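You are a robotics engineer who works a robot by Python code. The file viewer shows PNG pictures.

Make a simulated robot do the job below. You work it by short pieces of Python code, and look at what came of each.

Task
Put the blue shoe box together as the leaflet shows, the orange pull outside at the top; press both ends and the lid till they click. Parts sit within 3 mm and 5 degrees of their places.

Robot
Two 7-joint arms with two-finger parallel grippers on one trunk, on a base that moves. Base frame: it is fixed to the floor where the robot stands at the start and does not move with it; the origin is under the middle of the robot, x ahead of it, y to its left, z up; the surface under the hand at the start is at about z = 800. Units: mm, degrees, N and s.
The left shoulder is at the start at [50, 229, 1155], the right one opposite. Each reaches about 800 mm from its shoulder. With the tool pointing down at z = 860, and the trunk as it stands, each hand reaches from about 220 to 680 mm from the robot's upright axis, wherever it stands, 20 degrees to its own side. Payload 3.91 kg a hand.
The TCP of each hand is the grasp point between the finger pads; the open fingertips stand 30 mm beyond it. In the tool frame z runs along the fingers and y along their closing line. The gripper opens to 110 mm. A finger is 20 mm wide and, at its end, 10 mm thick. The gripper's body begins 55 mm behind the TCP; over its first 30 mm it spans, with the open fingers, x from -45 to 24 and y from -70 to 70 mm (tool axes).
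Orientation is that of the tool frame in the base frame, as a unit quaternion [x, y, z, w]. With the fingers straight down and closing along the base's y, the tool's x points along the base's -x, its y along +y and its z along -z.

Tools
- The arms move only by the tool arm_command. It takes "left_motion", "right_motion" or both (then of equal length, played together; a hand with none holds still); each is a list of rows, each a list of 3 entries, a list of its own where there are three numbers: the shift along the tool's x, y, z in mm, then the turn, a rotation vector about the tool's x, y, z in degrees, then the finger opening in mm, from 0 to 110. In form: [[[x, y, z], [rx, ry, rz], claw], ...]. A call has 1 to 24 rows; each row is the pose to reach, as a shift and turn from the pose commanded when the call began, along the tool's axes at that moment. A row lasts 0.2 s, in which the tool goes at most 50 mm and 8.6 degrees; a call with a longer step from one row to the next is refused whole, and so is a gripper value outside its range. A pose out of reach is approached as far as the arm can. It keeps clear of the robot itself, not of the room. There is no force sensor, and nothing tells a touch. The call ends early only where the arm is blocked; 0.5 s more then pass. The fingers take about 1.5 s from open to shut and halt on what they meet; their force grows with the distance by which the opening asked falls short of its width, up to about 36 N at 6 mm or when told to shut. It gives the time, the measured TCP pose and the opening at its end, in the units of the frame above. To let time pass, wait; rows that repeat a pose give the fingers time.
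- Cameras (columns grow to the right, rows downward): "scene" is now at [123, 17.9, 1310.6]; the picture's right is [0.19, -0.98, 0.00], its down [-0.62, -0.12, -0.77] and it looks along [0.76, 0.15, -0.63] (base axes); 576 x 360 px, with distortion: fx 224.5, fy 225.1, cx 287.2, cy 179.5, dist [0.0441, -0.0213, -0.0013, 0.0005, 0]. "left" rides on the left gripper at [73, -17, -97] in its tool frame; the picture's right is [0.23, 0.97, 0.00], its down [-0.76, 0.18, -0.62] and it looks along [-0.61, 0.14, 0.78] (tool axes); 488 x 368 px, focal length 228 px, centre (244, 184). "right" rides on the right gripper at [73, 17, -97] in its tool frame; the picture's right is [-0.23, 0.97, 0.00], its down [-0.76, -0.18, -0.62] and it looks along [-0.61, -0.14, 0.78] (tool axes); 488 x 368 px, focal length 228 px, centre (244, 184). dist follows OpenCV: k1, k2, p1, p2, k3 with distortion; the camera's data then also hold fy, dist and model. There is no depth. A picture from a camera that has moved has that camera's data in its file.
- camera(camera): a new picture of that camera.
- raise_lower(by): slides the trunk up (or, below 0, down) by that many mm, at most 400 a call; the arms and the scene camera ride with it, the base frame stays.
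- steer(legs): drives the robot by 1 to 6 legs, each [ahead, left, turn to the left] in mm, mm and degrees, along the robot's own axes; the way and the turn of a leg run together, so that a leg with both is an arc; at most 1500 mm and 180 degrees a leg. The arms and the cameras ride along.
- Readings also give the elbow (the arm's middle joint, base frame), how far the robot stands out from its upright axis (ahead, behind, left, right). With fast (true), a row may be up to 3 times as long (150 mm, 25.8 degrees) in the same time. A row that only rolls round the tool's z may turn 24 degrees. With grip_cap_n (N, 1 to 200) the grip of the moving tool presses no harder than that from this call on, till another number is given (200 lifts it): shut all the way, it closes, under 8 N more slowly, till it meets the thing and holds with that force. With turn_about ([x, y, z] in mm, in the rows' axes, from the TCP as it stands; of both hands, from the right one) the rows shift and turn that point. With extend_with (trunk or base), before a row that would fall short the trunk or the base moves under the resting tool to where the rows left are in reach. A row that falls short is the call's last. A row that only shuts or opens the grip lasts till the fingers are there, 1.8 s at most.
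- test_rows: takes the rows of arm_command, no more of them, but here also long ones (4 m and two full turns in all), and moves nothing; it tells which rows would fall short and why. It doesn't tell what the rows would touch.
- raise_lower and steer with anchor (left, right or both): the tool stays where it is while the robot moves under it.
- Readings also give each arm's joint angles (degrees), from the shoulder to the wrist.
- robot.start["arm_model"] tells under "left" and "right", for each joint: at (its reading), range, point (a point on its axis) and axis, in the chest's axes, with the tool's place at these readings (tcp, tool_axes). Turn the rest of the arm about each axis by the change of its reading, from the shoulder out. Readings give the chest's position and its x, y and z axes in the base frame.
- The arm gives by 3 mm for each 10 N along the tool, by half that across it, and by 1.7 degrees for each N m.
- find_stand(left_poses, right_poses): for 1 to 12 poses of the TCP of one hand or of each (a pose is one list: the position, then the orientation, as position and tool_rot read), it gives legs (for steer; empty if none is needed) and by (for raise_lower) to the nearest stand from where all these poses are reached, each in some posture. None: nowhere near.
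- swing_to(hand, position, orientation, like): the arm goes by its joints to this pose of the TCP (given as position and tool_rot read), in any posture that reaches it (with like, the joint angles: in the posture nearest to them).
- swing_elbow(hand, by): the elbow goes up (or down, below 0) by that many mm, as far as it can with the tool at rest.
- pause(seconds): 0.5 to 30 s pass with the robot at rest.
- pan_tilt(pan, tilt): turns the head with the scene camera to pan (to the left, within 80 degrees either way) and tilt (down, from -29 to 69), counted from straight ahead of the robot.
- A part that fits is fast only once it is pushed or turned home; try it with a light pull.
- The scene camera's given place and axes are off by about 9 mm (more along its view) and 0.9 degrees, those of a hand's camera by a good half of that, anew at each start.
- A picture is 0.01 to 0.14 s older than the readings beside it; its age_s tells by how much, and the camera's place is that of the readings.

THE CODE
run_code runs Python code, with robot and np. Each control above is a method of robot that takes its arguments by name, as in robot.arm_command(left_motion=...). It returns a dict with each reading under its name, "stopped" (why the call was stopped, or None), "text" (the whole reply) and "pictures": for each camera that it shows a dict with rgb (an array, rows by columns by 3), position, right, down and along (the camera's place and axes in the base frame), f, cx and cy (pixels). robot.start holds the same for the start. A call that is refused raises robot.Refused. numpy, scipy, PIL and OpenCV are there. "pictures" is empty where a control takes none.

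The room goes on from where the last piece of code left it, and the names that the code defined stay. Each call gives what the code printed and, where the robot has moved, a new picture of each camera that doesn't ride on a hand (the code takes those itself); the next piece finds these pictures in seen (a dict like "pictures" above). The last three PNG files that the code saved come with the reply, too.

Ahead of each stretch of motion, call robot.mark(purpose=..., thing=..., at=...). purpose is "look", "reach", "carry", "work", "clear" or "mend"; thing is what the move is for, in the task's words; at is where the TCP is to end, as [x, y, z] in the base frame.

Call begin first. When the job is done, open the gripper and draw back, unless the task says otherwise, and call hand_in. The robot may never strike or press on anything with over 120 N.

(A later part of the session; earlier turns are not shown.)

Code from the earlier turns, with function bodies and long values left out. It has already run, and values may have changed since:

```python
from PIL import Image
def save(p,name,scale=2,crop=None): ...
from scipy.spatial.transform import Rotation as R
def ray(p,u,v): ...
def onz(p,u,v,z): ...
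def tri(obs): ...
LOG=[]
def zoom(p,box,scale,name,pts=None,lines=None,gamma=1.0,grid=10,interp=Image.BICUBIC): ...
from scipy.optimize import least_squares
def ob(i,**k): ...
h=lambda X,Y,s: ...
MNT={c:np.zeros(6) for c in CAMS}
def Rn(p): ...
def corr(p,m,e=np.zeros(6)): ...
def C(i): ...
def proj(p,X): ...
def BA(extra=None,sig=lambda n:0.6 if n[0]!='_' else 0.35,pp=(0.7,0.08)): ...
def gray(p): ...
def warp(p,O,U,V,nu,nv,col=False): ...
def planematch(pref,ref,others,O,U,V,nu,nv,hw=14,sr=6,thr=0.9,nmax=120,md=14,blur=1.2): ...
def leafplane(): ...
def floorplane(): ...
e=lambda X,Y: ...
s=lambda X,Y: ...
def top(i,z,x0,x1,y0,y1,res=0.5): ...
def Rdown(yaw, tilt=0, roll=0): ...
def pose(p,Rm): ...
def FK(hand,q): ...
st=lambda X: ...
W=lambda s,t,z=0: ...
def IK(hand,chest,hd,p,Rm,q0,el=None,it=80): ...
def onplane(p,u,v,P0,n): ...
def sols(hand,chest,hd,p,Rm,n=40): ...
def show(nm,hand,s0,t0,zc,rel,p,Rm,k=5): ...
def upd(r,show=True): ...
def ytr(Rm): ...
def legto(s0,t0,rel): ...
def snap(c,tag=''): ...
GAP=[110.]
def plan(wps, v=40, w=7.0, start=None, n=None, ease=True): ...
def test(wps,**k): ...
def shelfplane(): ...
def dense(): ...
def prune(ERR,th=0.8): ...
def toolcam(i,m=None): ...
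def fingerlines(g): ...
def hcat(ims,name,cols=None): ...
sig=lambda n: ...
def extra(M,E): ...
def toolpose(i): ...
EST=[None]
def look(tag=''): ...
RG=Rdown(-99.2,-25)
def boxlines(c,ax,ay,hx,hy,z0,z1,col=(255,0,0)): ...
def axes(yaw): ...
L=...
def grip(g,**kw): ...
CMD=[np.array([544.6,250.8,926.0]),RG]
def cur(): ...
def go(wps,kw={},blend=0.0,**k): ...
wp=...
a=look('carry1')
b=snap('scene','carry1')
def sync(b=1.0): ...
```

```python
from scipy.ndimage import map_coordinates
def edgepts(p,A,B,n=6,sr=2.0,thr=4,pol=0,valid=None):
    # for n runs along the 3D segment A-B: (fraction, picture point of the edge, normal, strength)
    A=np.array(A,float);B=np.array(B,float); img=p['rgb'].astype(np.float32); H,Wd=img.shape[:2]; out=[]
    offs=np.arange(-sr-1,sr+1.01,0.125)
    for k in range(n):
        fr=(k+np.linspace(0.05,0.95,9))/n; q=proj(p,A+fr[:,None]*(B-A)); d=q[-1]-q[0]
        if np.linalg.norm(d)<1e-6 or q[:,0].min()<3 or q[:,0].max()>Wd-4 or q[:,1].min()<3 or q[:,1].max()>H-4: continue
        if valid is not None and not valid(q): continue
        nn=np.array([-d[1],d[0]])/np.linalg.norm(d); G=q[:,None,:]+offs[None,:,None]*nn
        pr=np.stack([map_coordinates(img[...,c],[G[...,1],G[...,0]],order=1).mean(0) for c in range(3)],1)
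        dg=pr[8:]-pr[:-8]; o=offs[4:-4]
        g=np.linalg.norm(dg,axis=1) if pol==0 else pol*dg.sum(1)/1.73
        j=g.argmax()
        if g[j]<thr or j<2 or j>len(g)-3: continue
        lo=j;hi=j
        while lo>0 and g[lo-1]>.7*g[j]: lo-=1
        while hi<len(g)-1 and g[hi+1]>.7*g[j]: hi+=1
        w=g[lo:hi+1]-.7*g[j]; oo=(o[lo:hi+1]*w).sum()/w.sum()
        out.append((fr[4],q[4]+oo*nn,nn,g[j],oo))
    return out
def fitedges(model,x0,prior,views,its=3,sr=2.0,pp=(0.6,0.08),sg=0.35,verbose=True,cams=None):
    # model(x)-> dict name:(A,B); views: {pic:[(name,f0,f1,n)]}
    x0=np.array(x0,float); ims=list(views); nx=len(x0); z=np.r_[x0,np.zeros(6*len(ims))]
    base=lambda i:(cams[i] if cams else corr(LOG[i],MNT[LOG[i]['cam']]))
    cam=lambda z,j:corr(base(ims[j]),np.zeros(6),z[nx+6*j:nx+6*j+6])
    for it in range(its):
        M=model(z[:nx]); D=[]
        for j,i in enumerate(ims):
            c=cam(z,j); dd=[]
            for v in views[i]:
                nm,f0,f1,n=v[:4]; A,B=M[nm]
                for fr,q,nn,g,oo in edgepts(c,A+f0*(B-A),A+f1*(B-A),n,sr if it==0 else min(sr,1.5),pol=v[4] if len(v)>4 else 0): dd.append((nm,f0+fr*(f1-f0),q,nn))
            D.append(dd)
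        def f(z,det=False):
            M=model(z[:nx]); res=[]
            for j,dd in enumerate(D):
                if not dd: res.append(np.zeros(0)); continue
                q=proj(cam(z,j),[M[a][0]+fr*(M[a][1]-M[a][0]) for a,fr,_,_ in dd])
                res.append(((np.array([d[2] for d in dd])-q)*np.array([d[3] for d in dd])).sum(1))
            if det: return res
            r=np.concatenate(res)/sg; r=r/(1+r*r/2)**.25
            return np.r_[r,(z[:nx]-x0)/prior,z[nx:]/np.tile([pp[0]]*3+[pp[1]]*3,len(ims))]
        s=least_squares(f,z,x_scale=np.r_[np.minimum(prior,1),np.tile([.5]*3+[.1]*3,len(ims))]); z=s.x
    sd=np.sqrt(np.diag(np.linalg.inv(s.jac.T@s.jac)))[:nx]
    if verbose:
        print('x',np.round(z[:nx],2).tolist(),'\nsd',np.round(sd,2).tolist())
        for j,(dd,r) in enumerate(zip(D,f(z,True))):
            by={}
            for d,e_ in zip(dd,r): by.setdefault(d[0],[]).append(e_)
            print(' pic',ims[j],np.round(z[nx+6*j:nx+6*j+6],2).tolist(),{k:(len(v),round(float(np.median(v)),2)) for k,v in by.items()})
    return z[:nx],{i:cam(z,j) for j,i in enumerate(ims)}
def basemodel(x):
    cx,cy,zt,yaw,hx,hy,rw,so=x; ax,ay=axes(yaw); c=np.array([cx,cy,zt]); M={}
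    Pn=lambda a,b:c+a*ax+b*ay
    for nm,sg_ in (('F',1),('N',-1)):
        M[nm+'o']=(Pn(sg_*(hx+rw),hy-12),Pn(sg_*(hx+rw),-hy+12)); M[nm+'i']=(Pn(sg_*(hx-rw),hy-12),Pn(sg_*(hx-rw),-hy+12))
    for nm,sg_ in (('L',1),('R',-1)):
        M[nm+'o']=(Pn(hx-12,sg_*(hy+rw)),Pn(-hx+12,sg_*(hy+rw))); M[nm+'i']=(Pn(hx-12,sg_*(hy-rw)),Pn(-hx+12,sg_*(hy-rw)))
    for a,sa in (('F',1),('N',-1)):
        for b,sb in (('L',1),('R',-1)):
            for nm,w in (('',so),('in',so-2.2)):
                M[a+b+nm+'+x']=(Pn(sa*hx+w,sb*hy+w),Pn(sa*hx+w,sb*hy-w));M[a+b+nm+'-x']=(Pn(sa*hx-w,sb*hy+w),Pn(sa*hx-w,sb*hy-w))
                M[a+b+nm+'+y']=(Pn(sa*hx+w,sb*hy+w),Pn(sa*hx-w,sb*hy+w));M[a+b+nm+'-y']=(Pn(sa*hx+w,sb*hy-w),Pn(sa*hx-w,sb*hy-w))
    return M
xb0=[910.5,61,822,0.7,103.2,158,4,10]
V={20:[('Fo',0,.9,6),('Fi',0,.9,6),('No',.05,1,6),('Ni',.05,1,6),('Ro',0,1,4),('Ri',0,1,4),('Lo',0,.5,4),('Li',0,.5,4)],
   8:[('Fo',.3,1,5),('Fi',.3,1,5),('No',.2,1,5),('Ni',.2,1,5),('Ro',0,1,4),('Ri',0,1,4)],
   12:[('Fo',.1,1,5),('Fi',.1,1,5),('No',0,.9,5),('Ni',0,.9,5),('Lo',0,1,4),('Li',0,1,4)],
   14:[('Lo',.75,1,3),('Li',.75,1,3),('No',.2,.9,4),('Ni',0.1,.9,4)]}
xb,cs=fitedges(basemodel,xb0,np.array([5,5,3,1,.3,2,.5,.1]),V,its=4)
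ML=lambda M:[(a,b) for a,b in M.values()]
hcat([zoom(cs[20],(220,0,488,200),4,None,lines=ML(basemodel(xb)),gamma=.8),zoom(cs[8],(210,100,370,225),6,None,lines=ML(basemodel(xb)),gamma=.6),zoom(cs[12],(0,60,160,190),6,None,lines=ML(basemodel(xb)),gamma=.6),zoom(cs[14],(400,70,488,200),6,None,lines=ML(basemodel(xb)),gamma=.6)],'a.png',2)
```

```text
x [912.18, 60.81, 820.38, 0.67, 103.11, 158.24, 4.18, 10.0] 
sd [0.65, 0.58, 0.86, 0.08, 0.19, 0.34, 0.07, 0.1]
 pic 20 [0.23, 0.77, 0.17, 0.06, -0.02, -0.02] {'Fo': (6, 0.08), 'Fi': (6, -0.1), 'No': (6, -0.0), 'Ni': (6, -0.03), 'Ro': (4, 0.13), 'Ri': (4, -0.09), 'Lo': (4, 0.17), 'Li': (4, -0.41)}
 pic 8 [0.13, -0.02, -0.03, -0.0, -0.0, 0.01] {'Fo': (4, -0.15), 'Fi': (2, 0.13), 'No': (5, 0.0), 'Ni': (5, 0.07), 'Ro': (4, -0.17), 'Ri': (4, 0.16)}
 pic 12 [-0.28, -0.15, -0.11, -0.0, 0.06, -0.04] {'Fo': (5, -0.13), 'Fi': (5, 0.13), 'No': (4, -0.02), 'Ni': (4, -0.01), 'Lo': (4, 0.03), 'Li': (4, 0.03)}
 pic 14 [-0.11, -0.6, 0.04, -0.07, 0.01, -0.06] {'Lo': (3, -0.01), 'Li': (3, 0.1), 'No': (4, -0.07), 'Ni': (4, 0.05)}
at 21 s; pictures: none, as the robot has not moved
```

View /workdir/runs/start0/a.png

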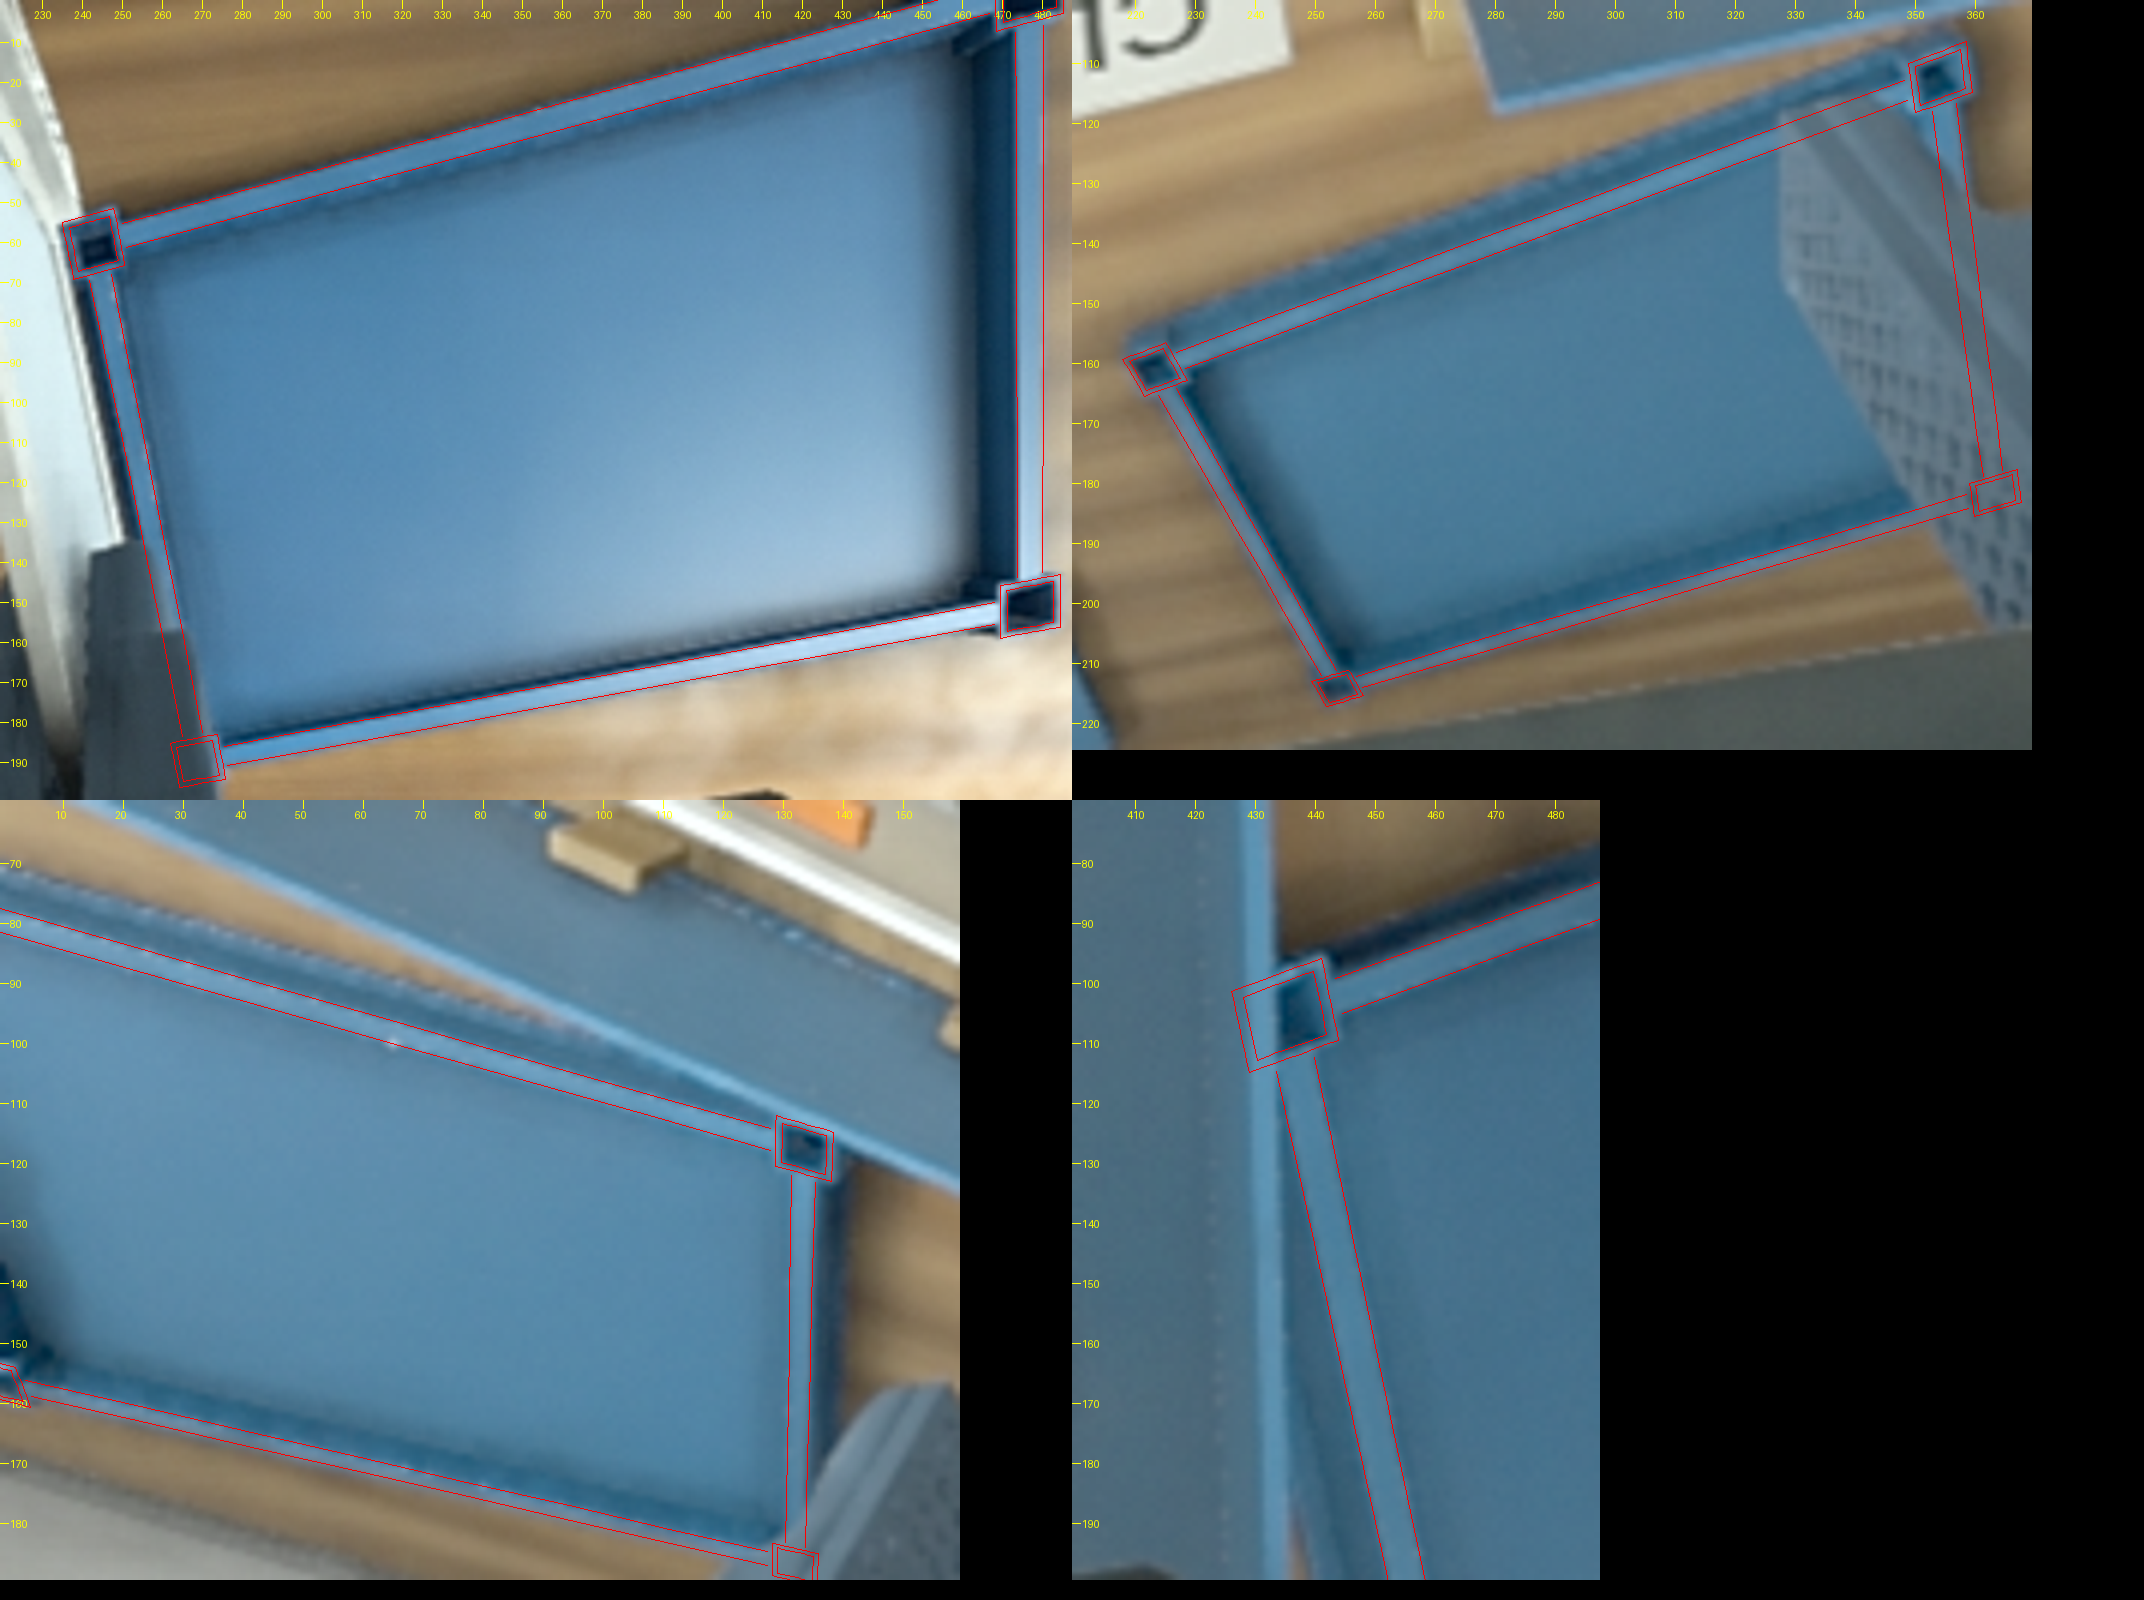

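```python
RP=Rdown(180.67,-25)
go([([905,219.5,1020],RP,0),([909.8,219.0,966],RP,0)]); a=look('above1')
def heldframe(x,tilt=-25):
    # frame of the held panel in tool axes: columns a (along, to the camera side), b (tool y), up; origin = middle of the top edge
    da,db,dz,roll,pitch,yaw=x[:6]
    F=R.from_euler('y',tilt,degrees=True).as_matrix()@np.diag([1,1,-1.])
    Q=R.from_rotvec(np.radians([roll,pitch,yaw])).as_matrix()
    return F@np.array([da,db,dz]),F@Q
print(np.round(Rdown(180,-25).apply(heldframe(np.zeros(6))[1].T),2).tolist())
def endmodel(x):
    o,F=heldframe(x); th,H,Hp,pw=x[6:10]; Pn=lambda a,b,z:o+F@np.array([a,b,z]); hx=103.15
    return dict(topm=(Pn(90,-th,0),Pn(0,-th,0)),topp=(Pn(90,th,0),Pn(0,th,0)),bot=(Pn(90,th,-Hp),Pn(-60,th,-Hp)),
      vout=(Pn(hx+pw,pw,-40),Pn(hx+pw,pw,-H)),vin=(Pn(hx-pw,pw,-40),Pn(hx-pw,pw,-H)),foot=(Pn(hx-pw,pw,-H),Pn(hx-pw,1,-H)),foots=(Pn(hx+pw,pw,-H),Pn(hx-pw,pw,-H)))
xe0=[0.6,0,17,0,0,0,2,138,120,7]
hcat([zoom(toolcam(a),(180,0,280,150),8,None,lines=ML(endmodel(xe0))),zoom(C(a),(180,0,280,150),8,None,lines=ML(basemodel(xb)))],'a.png')
hcat([zoom(toolcam(20),(215,20,265,80),16,None,lines=ML(endmodel(xe0)),grid=5),zoom(C(a),(215,20,265,80),16,None,grid=5)],'b.png')
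```

```text
stopped None t 22.9 | R [911.3, 218.4, 967.5] ypr [180.93, -24.82, 0.03] gap 3.6 q [73.4, 39.5, -85.4, 53.9, -116.9, 61.1, 52.9] elbow(s,t,z) [ 163.5 -489.9 1204.3] base [149.1, 213.0, 31.9] chest z 1277.1
   rows 4 off [ 1.5 -0.6  1.5] [0.02, 0.18, 0.27]
   pic 22 cam-derived tcp [911.1 220.  967. ] [180.87, -24.84, 0.14]
[[1.0, -0.0, 0.0], [-0.0, -1.0, 0.0], [0.0, -0.0, 1.0]]
at 23 s; pictures: scene, a.png, b.png
```

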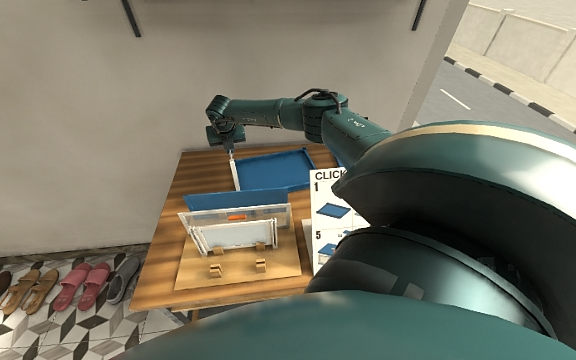

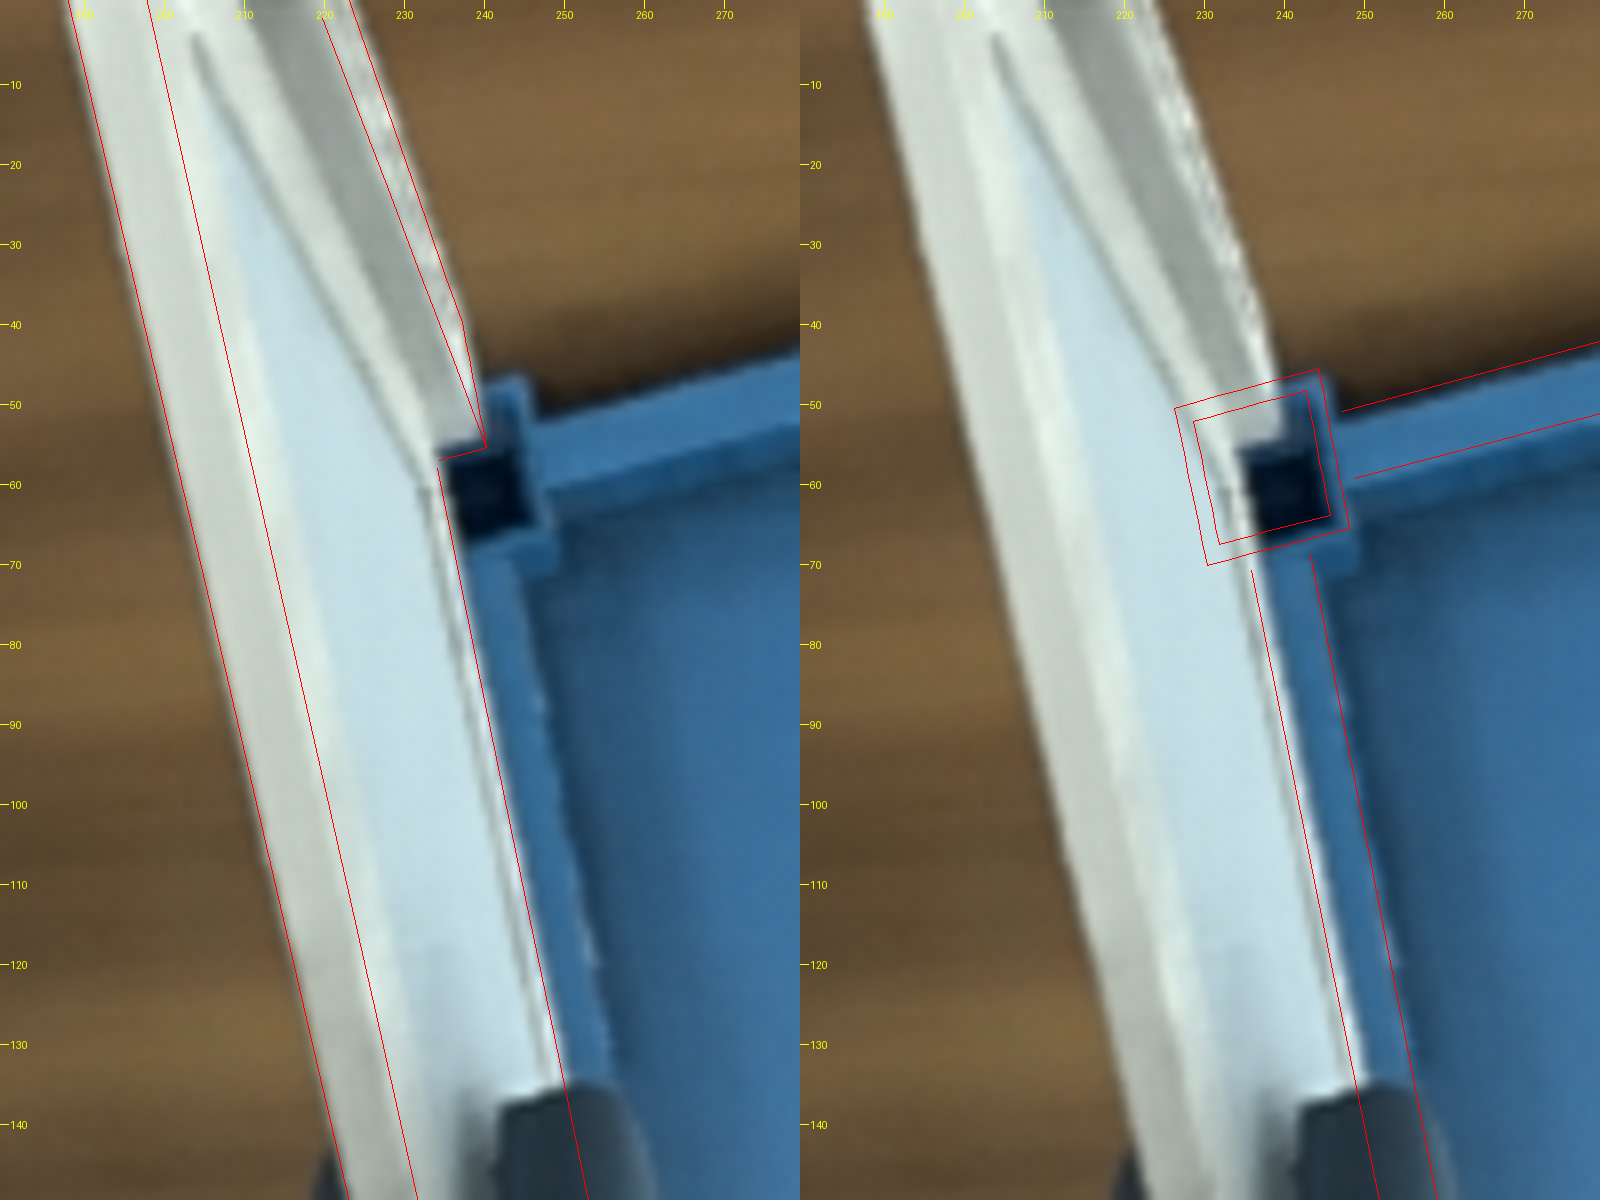

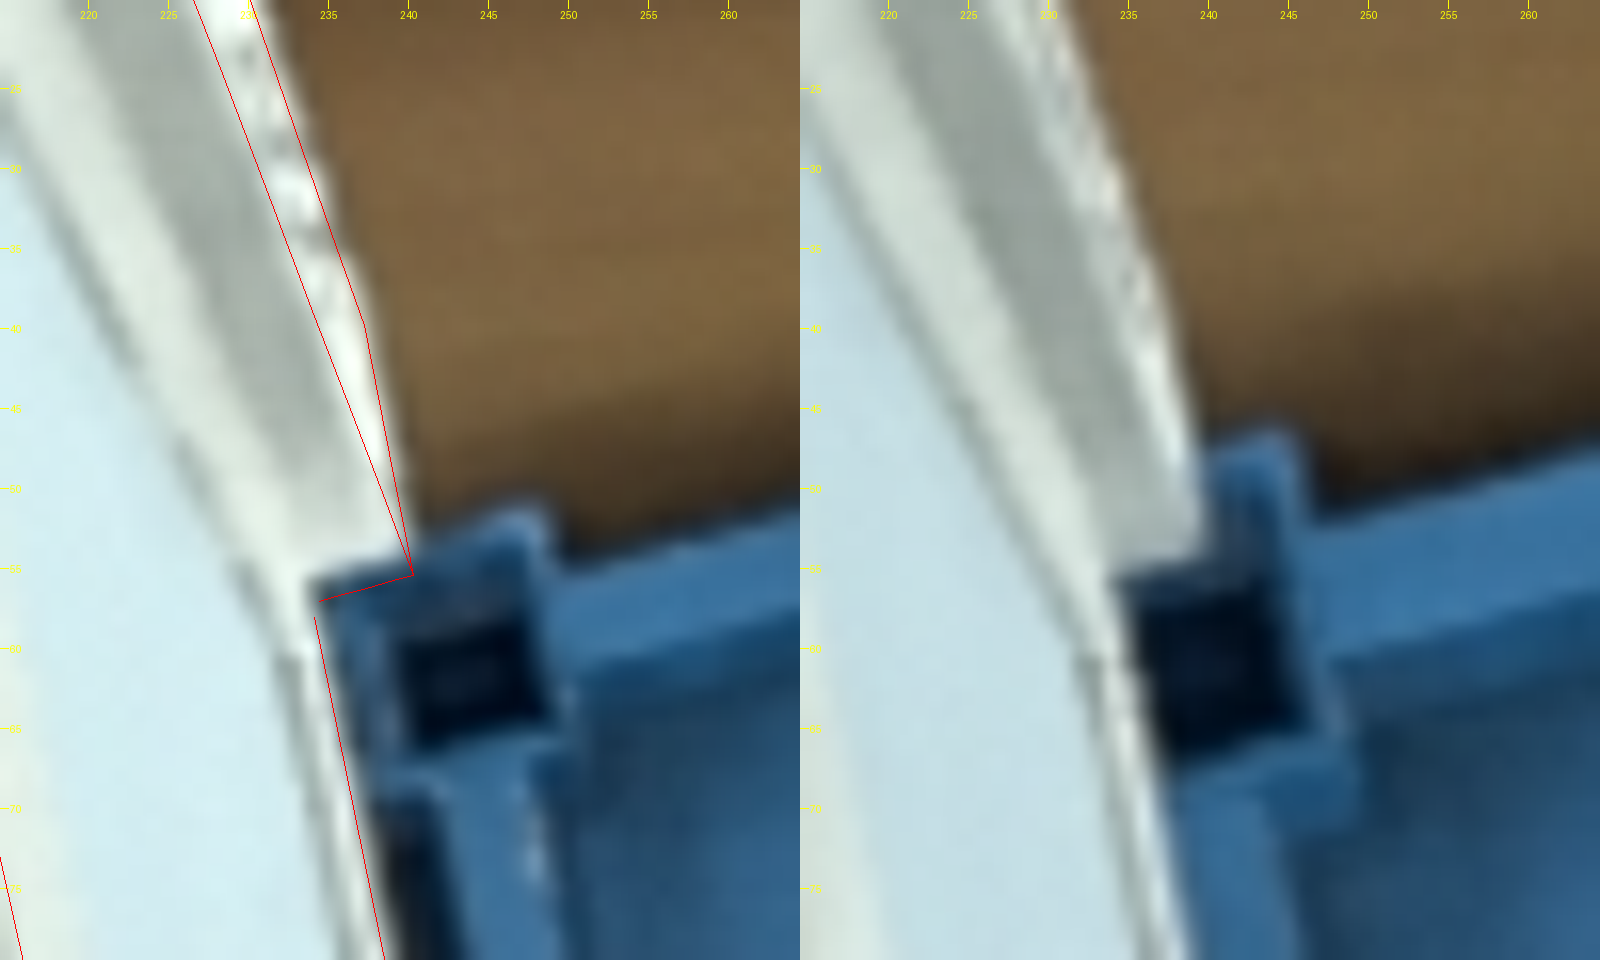

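```python
xe,_=fitedges(endmodel,[1.2,0,17,0,0,0,2.15,138,120,7.2],np.array([1.5,.4,.7,.3,.15,.2,.3,1,2,.3]),{22:[('topm',.45,.95,4),('bot',0.03,.5,5),('vout',.45,.95,4),('foot',.2,.8,1),('foots',.55,.9,1)]},cams={22:toolcam(22)},pp=(1e-3,1e-4))
def truetool(c,i):
    # tool pose that belongs to the fitted camera c
    tc=toolcam(i); Rt=R.from_matrix(Rn(c)@Rn(tc).T); return c['position']-Rt.apply(tc['position']),Rt
def locate(i,views,model=None,x=None,pp=(1.2,0.12)):
    model=model or basemodel; x=xb if x is None else x
    _,cs=fitedges(model,x,np.full(len(x),1e-3),{i:views},pp=pp,its=4)
    p,Rt=truetool(cs[i],i); print('tool',p,np.round(ytr(Rt),2).tolist()); return p,Rt,cs[i]
def feet(p,Rt,xe):
    o,F=heldframe(xe); ax,ay=axes(xb[3]); out=[]
    for s_ in (1,-1):
        X=p+Rt.apply(o+F@np.array([s_*103.15,0,-xe[7]]))-xb[:3]; out.append([X@ax-s_*xb[4],X@ay-np.sign(X@ay)*xb[5],X[2]])
    print('feet off (x,y,z) far/near',np.round(out,2).tolist()); return np.array(out)
zoom(C(22),(0,0,488,240),4,'a.png',lines=ML(basemodel(xb)),grid=20)
p,Rt,c=locate(22,[('Fo',0,.55,8),('Fi',0,.55,8),('Li',0.02,.4,5),('FL-y',.2,.9,1)])
feet(p,Rt,xe)
```

```text
x [1.91, 0.16, 16.96, 0.0, -0.02, -0.02, 2.17, 137.87, 120.28, 7.12] 
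sd [0.61, 0.22, 0.66, 0.17, 0.14, 0.15, 0.18, 0.98, 1.89, 0.19]
 pic 22 [-0.0, -0.0, -0.0, 0.0, -0.0, 0.0] {'topm': (4, -0.02), 'bot': (5, -0.02), 'vout': (4, 0.01), 'foot': (1, 0.04), 'foots': (1, 0.06)}
x [912.18, 60.81, 820.38, 0.67, 103.11, 158.24, 4.18, 10.0] 
sd [0.0, 0.0, 0.0, 0.0, 0.0, 0.0, 0.0, 0.0]
 pic 22 [0.79, 0.53, 0.7, 0.01, -0.05, 0.04] {'Fo': (8, 0.18), 'Fi': (8, -0.16), 'Li': (5, -0.0)}
tool [912.  220.6 967.7] [180.91, -24.9, 0.14]
feet off (x,y,z) far/near [[3.49, 2.22, 26.27], [3.4, 1.06, 26.58]]
at 23 s; pictures: a.png
```

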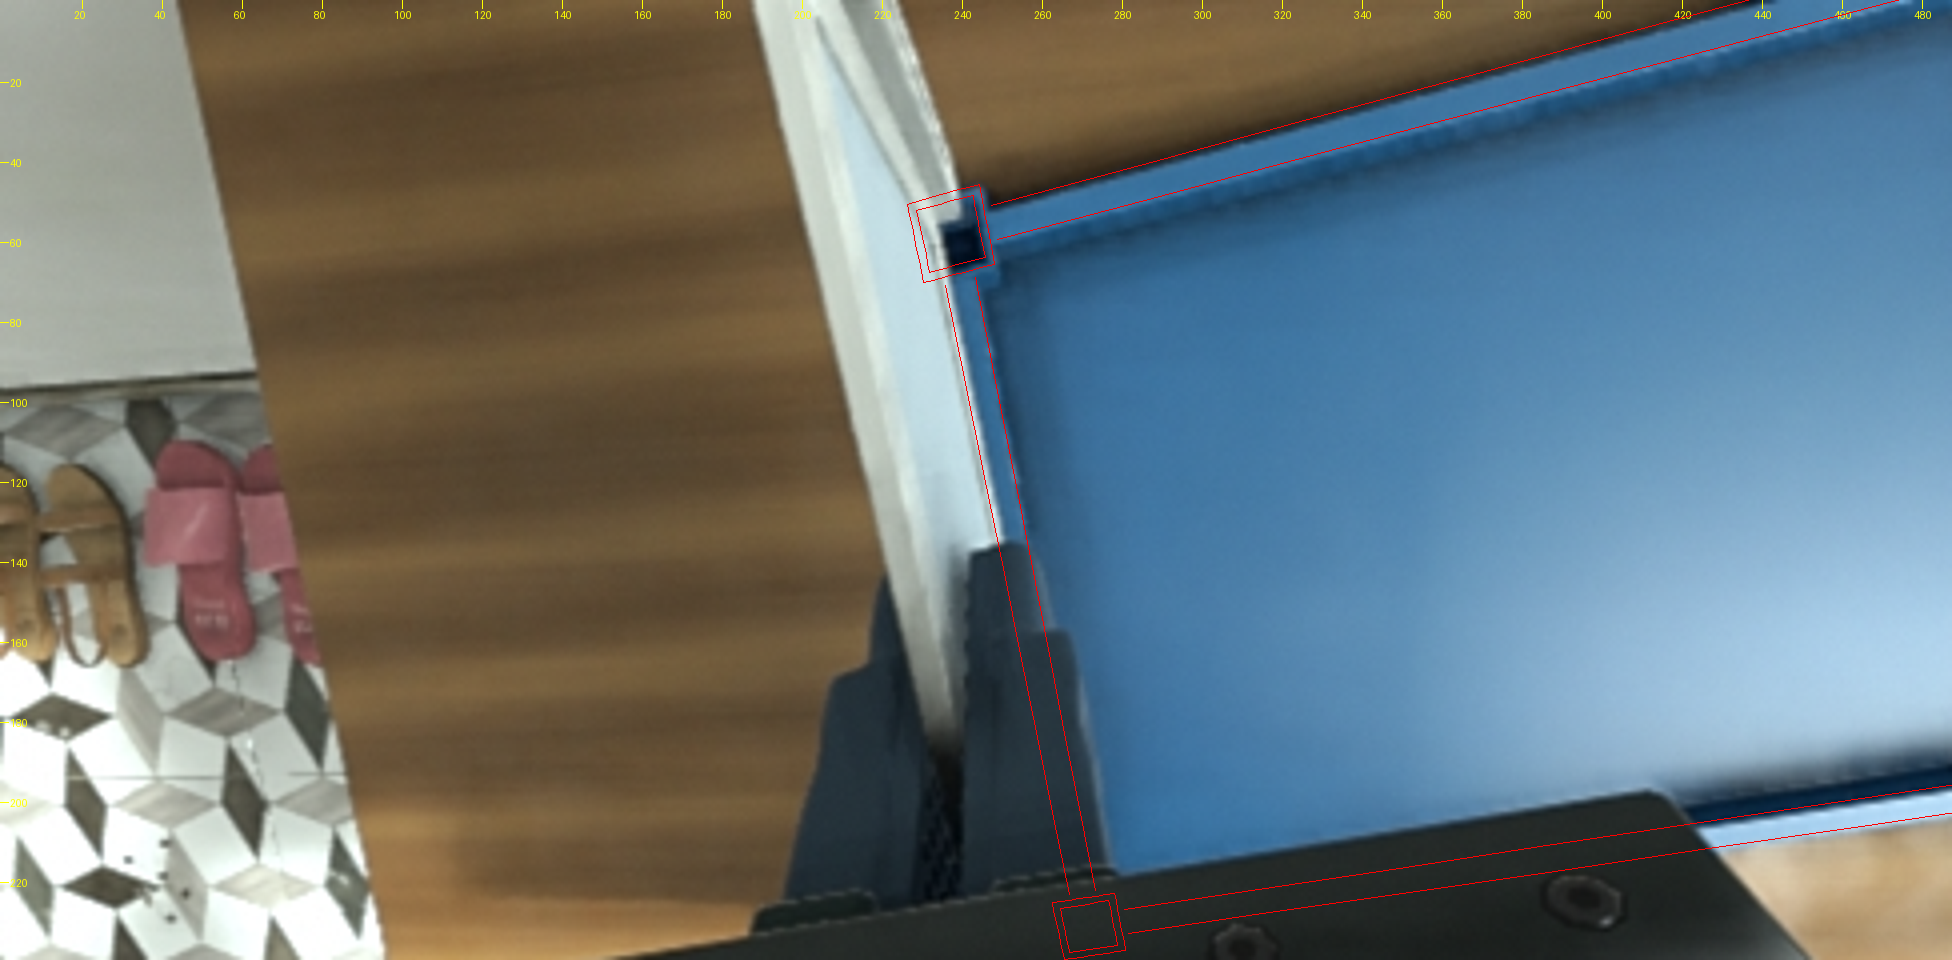

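```python
VL=[('Fo',0,.55,8),('Fi',0,.55,8),('Li',0.02,.4,5),('No',.62,.78,2),('Ni',.62,.78,2)]
p,Rt,c=locate(22,VL); feet(p,Rt,xe)
def holdpose(xe,topmid,yaw,tilt=-25):
    # tool pose that puts the held panel upright with the middle of its top edge at topmid; yaw as of the tool
    o,F=heldframe(xe,tilt); Wm=Rdown(yaw,tilt).as_matrix()@heldframe(np.zeros(6),tilt)[1]
    Rt=R.from_matrix(Wm@F.T); return np.array(topmid,float)-Rt.apply(o),Rt
def endtarget(side,hgt):
    ax,ay=axes(xb[3]); return holdpose(xe,xb[:3]+side*xb[5]*ay+np.array([0,0,xe[7]+hgt]),180+xb[3])
CMD[:]=[p,Rt]
tp,tR=endtarget(1,3.5); print(tp,ytr(tR))
go([(tp,tR,0)],v=15); a=look('above1b')
p,Rt,c=locate(a,[('Fo',0,.45,8),('Fi',0,.45,8),('Li',0.02,.4,5)]); feet(p,Rt,xe)
hcat([zoom(c,(215,20,265,80),16,None,lines=ML(basemodel(xb)),grid=5),zoom(c,(215,20,265,80),16,None,grid=5,gamma=.7)],'b.png')
zoom(c,(150,0,488,240),5,'a.png',lines=ML(basemodel(xb)),grid=20)
```

```text
x [912.18, 60.81, 820.38, 0.67, 103.11, 158.24, 4.18, 10.0] 
sd [0.0, 0.0, 0.0, 0.0, 0.0, 0.0, 0.0, 0.0]
 pic 22 [0.89, 0.49, 0.25, 0.02, -0.06, 0.05] {'Fo': (8, 0.18), 'Fi': (8, -0.17), 'Li': (5, 0.0), 'No': (2, -0.24), 'Ni': (2, 0.32)}
tool [912.1 220.6 967.3] [180.91, -24.9, 0.16]
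feet off (x,y,z) far/near [[3.6, 2.25, 25.83], [3.52, 1.05, 26.12]]
[908.4 219.2 944.8] [180.6 -25.    0. ]
stopped None t 23.9 | R [906.2, 216.8, 944.6] ypr [180.34, -24.82, 0.04] gap 3.6 q [71.1, 39.0, -85.9, 53.4, -117.9, 59.0, 54.6] elbow(s,t,z) [ 157.8 -489.7 1194.5] base [149.1, 213.0, 31.9] chest z 1277.1
   rows 3 off [-2.2 -2.4 -0.2] [0.04, 0.16, -0.28]
   pic 23 cam-derived tcp [905.1 218.9 944.8] [180.3, -24.85, 0.09]
x [912.18, 60.81, 820.38, 0.67, 103.11, 158.24, 4.18, 10.0] 
sd [0.0, 0.0, 0.0, 0.0, 0.0, 0.0, 0.0, 0.0]
 pic 23 [1.13, 0.73, 0.63, 0.01, -0.06, 0.07] {'Fo': (7, 0.08), 'Fi': (8, -0.04), 'Li': (5, -0.01)}
tool [906.4 219.6 945.4] [180.37, -24.91, 0.1]
feet off (x,y,z) far/near [[-2.14, 0.25, 4.01], [-2.23, 1.1, 4.25]]
at 24 s; pictures: scene, b.png, a.png
```

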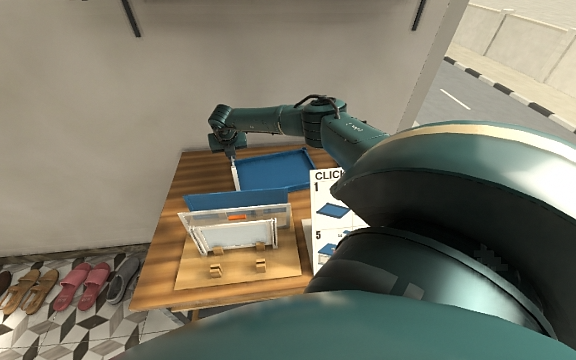

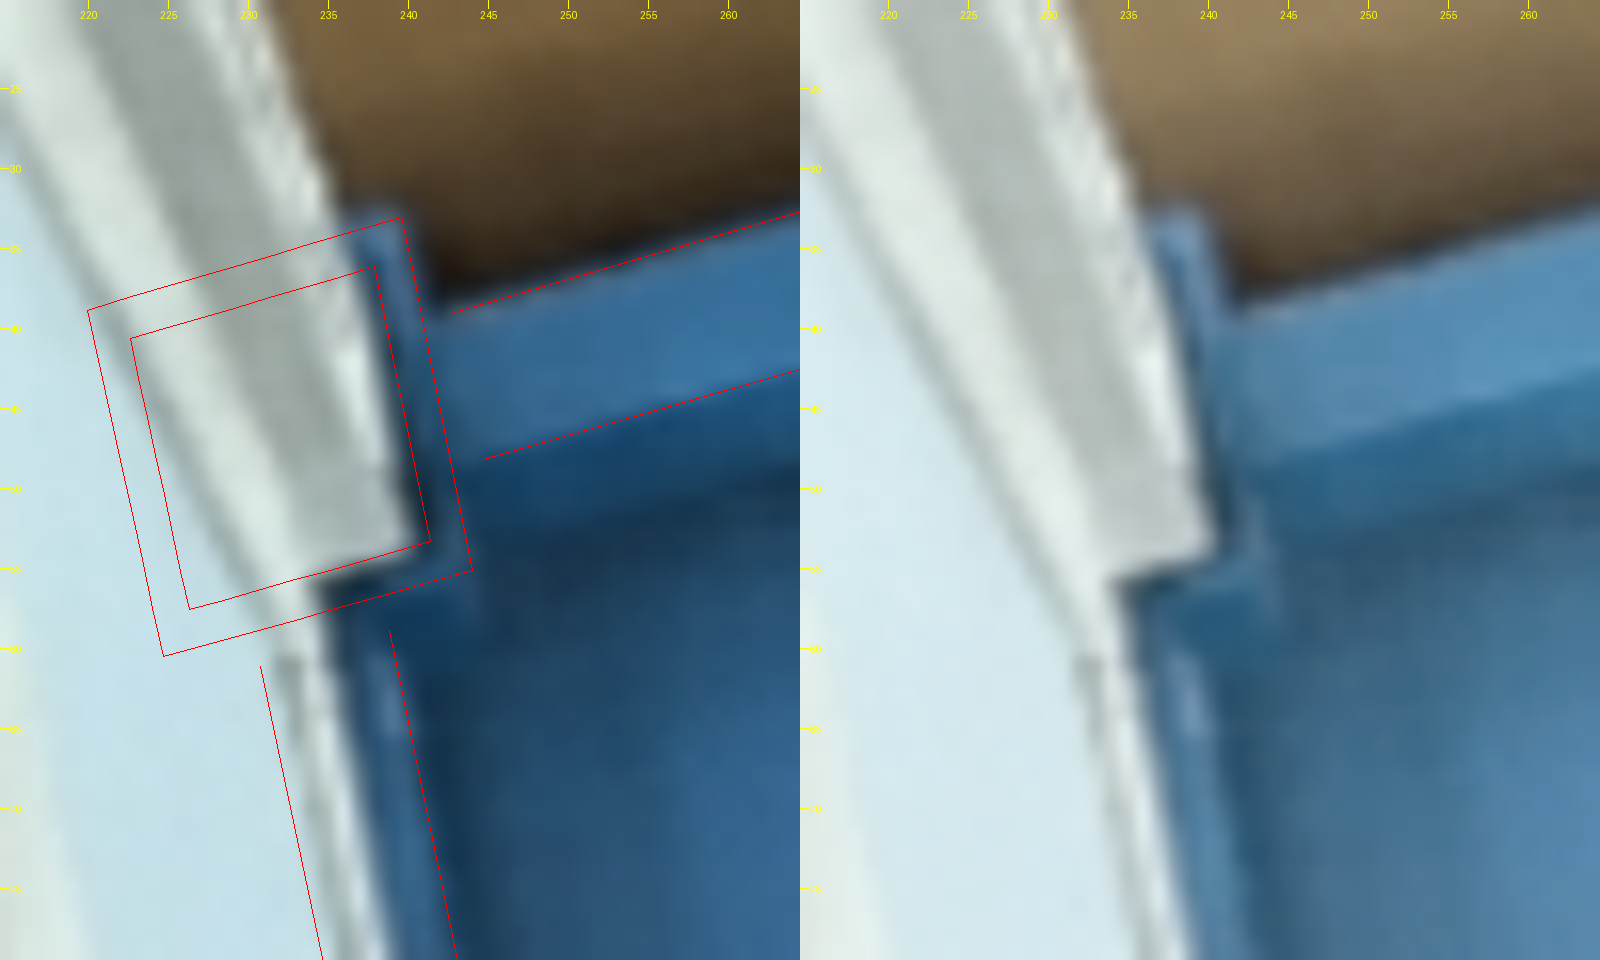

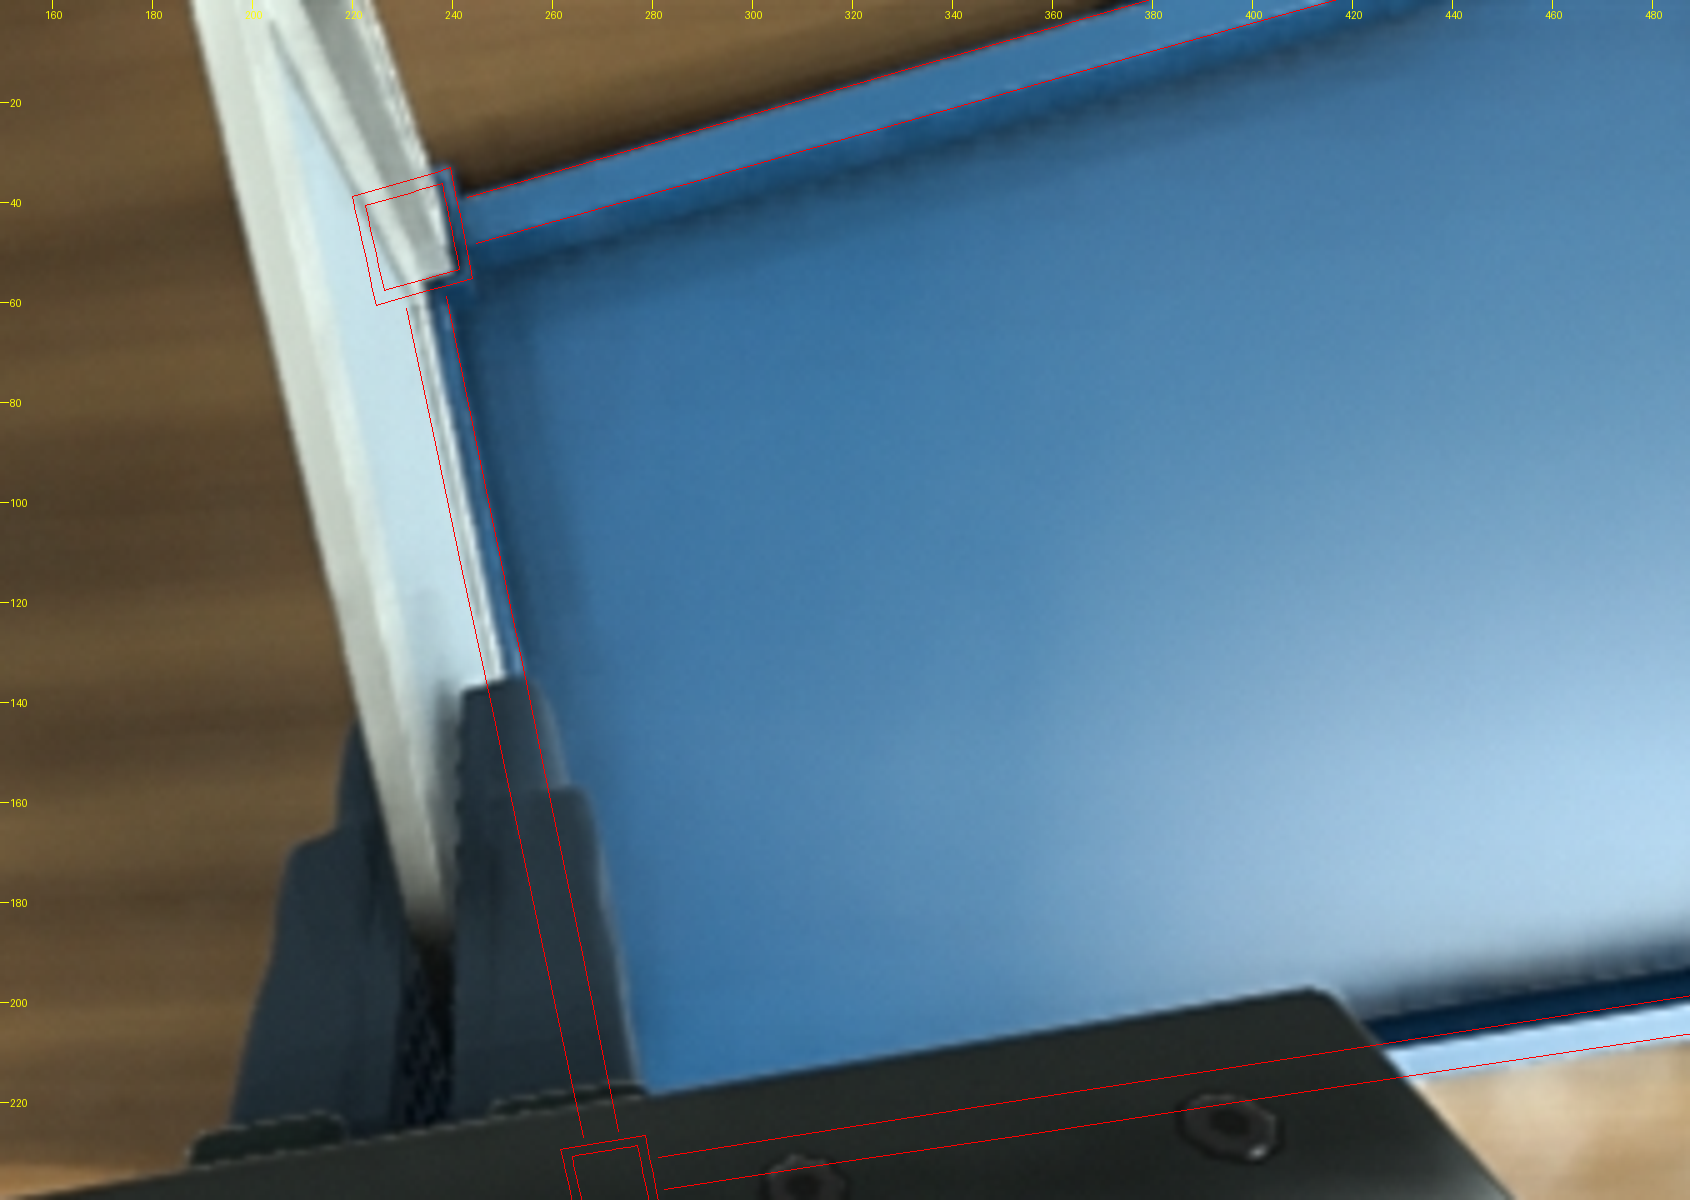

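```python
def vis(c,A,B,g=None):
    # fractions of A-B that are in the picture and not behind the gripper's body
    fr=np.linspace(0,1,101); q=proj(c,A+fr[:,None]*(B-A)); u,v=q.T
    body=np.where(u<412,253-(u-70)*(253-197)/(412-70),197+(u-412)*1.0)
    ok=(u>4)&(u<483)&(v>4)&(v<body-4)&(((A+fr[:,None]*(B-A))-c['position'])@c['along']>0)
    return fr,ok,q
def autoviews(c,M,names,n=6,excl=None):
    out=[]
    for nm in names:
        fr,ok,q=vis(c,*M[nm])
        if excl is not None: ok&=~excl(q)
        idx=np.where(ok)[0]
        if len(idx)<4: continue
        for run in np.split(idx,np.where(np.diff(idx)>1)[0]+1):
            Lp=np.linalg.norm(q[run[-1]]-q[run[0]])
            if Lp>8: out.append((nm,fr[run[0]],fr[run[-1]],int(min(n,max(1,Lp/14)))))
    return out
fingers=lambda q:(q[:,1]>128)&(q[:,0]>185)&(q[:,0]<284)
p,Rt,c=locate(23,autoviews(C(23),basemodel(xb),['Fo','Fi','No','Ni','Li'],8,fingers),pp=(1.5,.15)); feet(p,Rt,xe)
for i in (20,22,23): print(i,LOG[i]['r']['chest position'],LOG[i]['r']['chest axes'],LOG[i]['r']['robot x, y, heading'],LOG[i]['age_s'])
a=look('again')
p,Rt,c=locate(a,autoviews(C(a),basemodel(xb),['Fo','Fi','No','Ni','Li'],8,fingers),pp=(1.5,.15)); feet(p,Rt,xe)
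```

```text
x [912.18, 60.81, 820.38, 0.67, 103.11, 158.24, 4.18, 10.0] 
sd [0.0, 0.0, 0.0, 0.0, 0.0, 0.0, 0.0, 0.0]
 pic 23 [1.46, 0.65, -0.67, 0.04, -0.08, 0.1] {'Fo': (8, 0.09), 'Fi': (8, -0.11), 'No': (3, -0.33), 'Ni': (3, 0.39), 'Li': (5, -0.02)}
tool [906.7 219.6 944.1] [180.38, -24.94, 0.14]
feet off (x,y,z) far/near [[-1.74, 0.35, 2.76], [-1.83, 1.09, 2.91]]
20 [151.4, 212.0, 1277.1] [[0.8476, 0.5306, -0.0001], [-0.5306, 0.8476, 0.0001], [0.0001, -0.0001, 1.0]] [149.1, 213.0, 31.9] 0.047
22 [151.3, 212.1, 1277.1] [[0.8476, 0.5306, -0.0001], [-0.5306, 0.8476, 0.0], [0.0001, 0.0001, 1.0]] [149.1, 213.0, 31.9] 0.02
23 [151.3, 212.1, 1277.1] [[0.8476, 0.5306, 0.0], [-0.5306, 0.8476, 0.0], [0.0, 0.0, 1.0]] [149.1, 213.0, 31.9] 0.024
   pic 24 cam-derived tcp [905.1 218.9 944.8] [180.3, -24.85, 0.09]
x [912.18, 60.81, 820.38, 0.67, 103.11, 158.24, 4.18, 10.0] 
sd [0.0, 0.0, 0.0, 0.0, 0.0, 0.0, 0.0, 0.0]
 pic 24 [1.45, 0.65, -0.68, 0.04, -0.08, 0.1] {'Fo': (8, 0.09), 'Fi': (8, -0.11), 'No': (3, -0.33), 'Ni': (3, 0.39), 'Li': (5, -0.02)}
tool [906.7 219.6 944.1] [180.38, -24.94, 0.14]
feet off (x,y,z) far/near [[-1.74, 0.36, 2.75], [-1.83, 1.1, 2.9]]
at 24 s; pictures: none, as the robot has not moved
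```

```python
def part(p,Rt,tp,tR,k): return p+k*(tp-p),R.from_rotvec(k*(tR*Rt.inv()).as_rotvec())*Rt
CMD[:]=[p,Rt]
tp,tR=endtarget(1,1.8); tp,tR=part(p,Rt,tp,tR,0.8)
go([(tp,tR,0)]); a=look('above1c')
p,Rt,c=locate(a,autoviews(C(a),basemodel(xb),['Fo','Fi','No','Ni','Li'],8,fingers),pp=(1.5,.15)); feet(p,Rt,xe)
hcat([zoom(c,(215,20,265,80),14,None,lines=ML(basemodel(xb)),grid=5),zoom(c,(215,20,265,80),14,None,grid=5,gamma=.7)],'b.png')
```

```text
stopped None t 24.3 | R [908.4, 217.3, 943.0] ypr [180.34, -24.82, 0.04] gap 3.6 q [71.1, 38.7, -85.8, 52.4, -117.7, 58.8, 54.0] elbow(s,t,z) [ 159.5 -491.6 1195.8] base [149.1, 213.0, 31.9] chest z 1277.1
   rows 1 off [ 0.3 -2.  -0.3] [0.01, 0.15, -0.24]
   pic 25 cam-derived tcp [906.8 218.3 943.5] [180.39, -24.86, 0.08]
x [912.18, 60.81, 820.38, 0.67, 103.11, 158.24, 4.18, 10.0] 
sd [0.0, 0.0, 0.0, 0.0, 0.0, 0.0, 0.0, 0.0]
 pic 25 [1.7, 0.02, 0.01, 0.01, -0.09, 0.03] {'Fo': (8, 0.13), 'Fi': (8, -0.1), 'No': (3, -0.29), 'Ni': (3, 0.39)}
tool [908.7 218.3 943.5] [180.41, -24.95, 0.09]
feet off (x,y,z) far/near [[0.26, -1.05, 2.15], [0.17, -0.36, 2.25]]
at 24 s; pictures: scene, b.png
```

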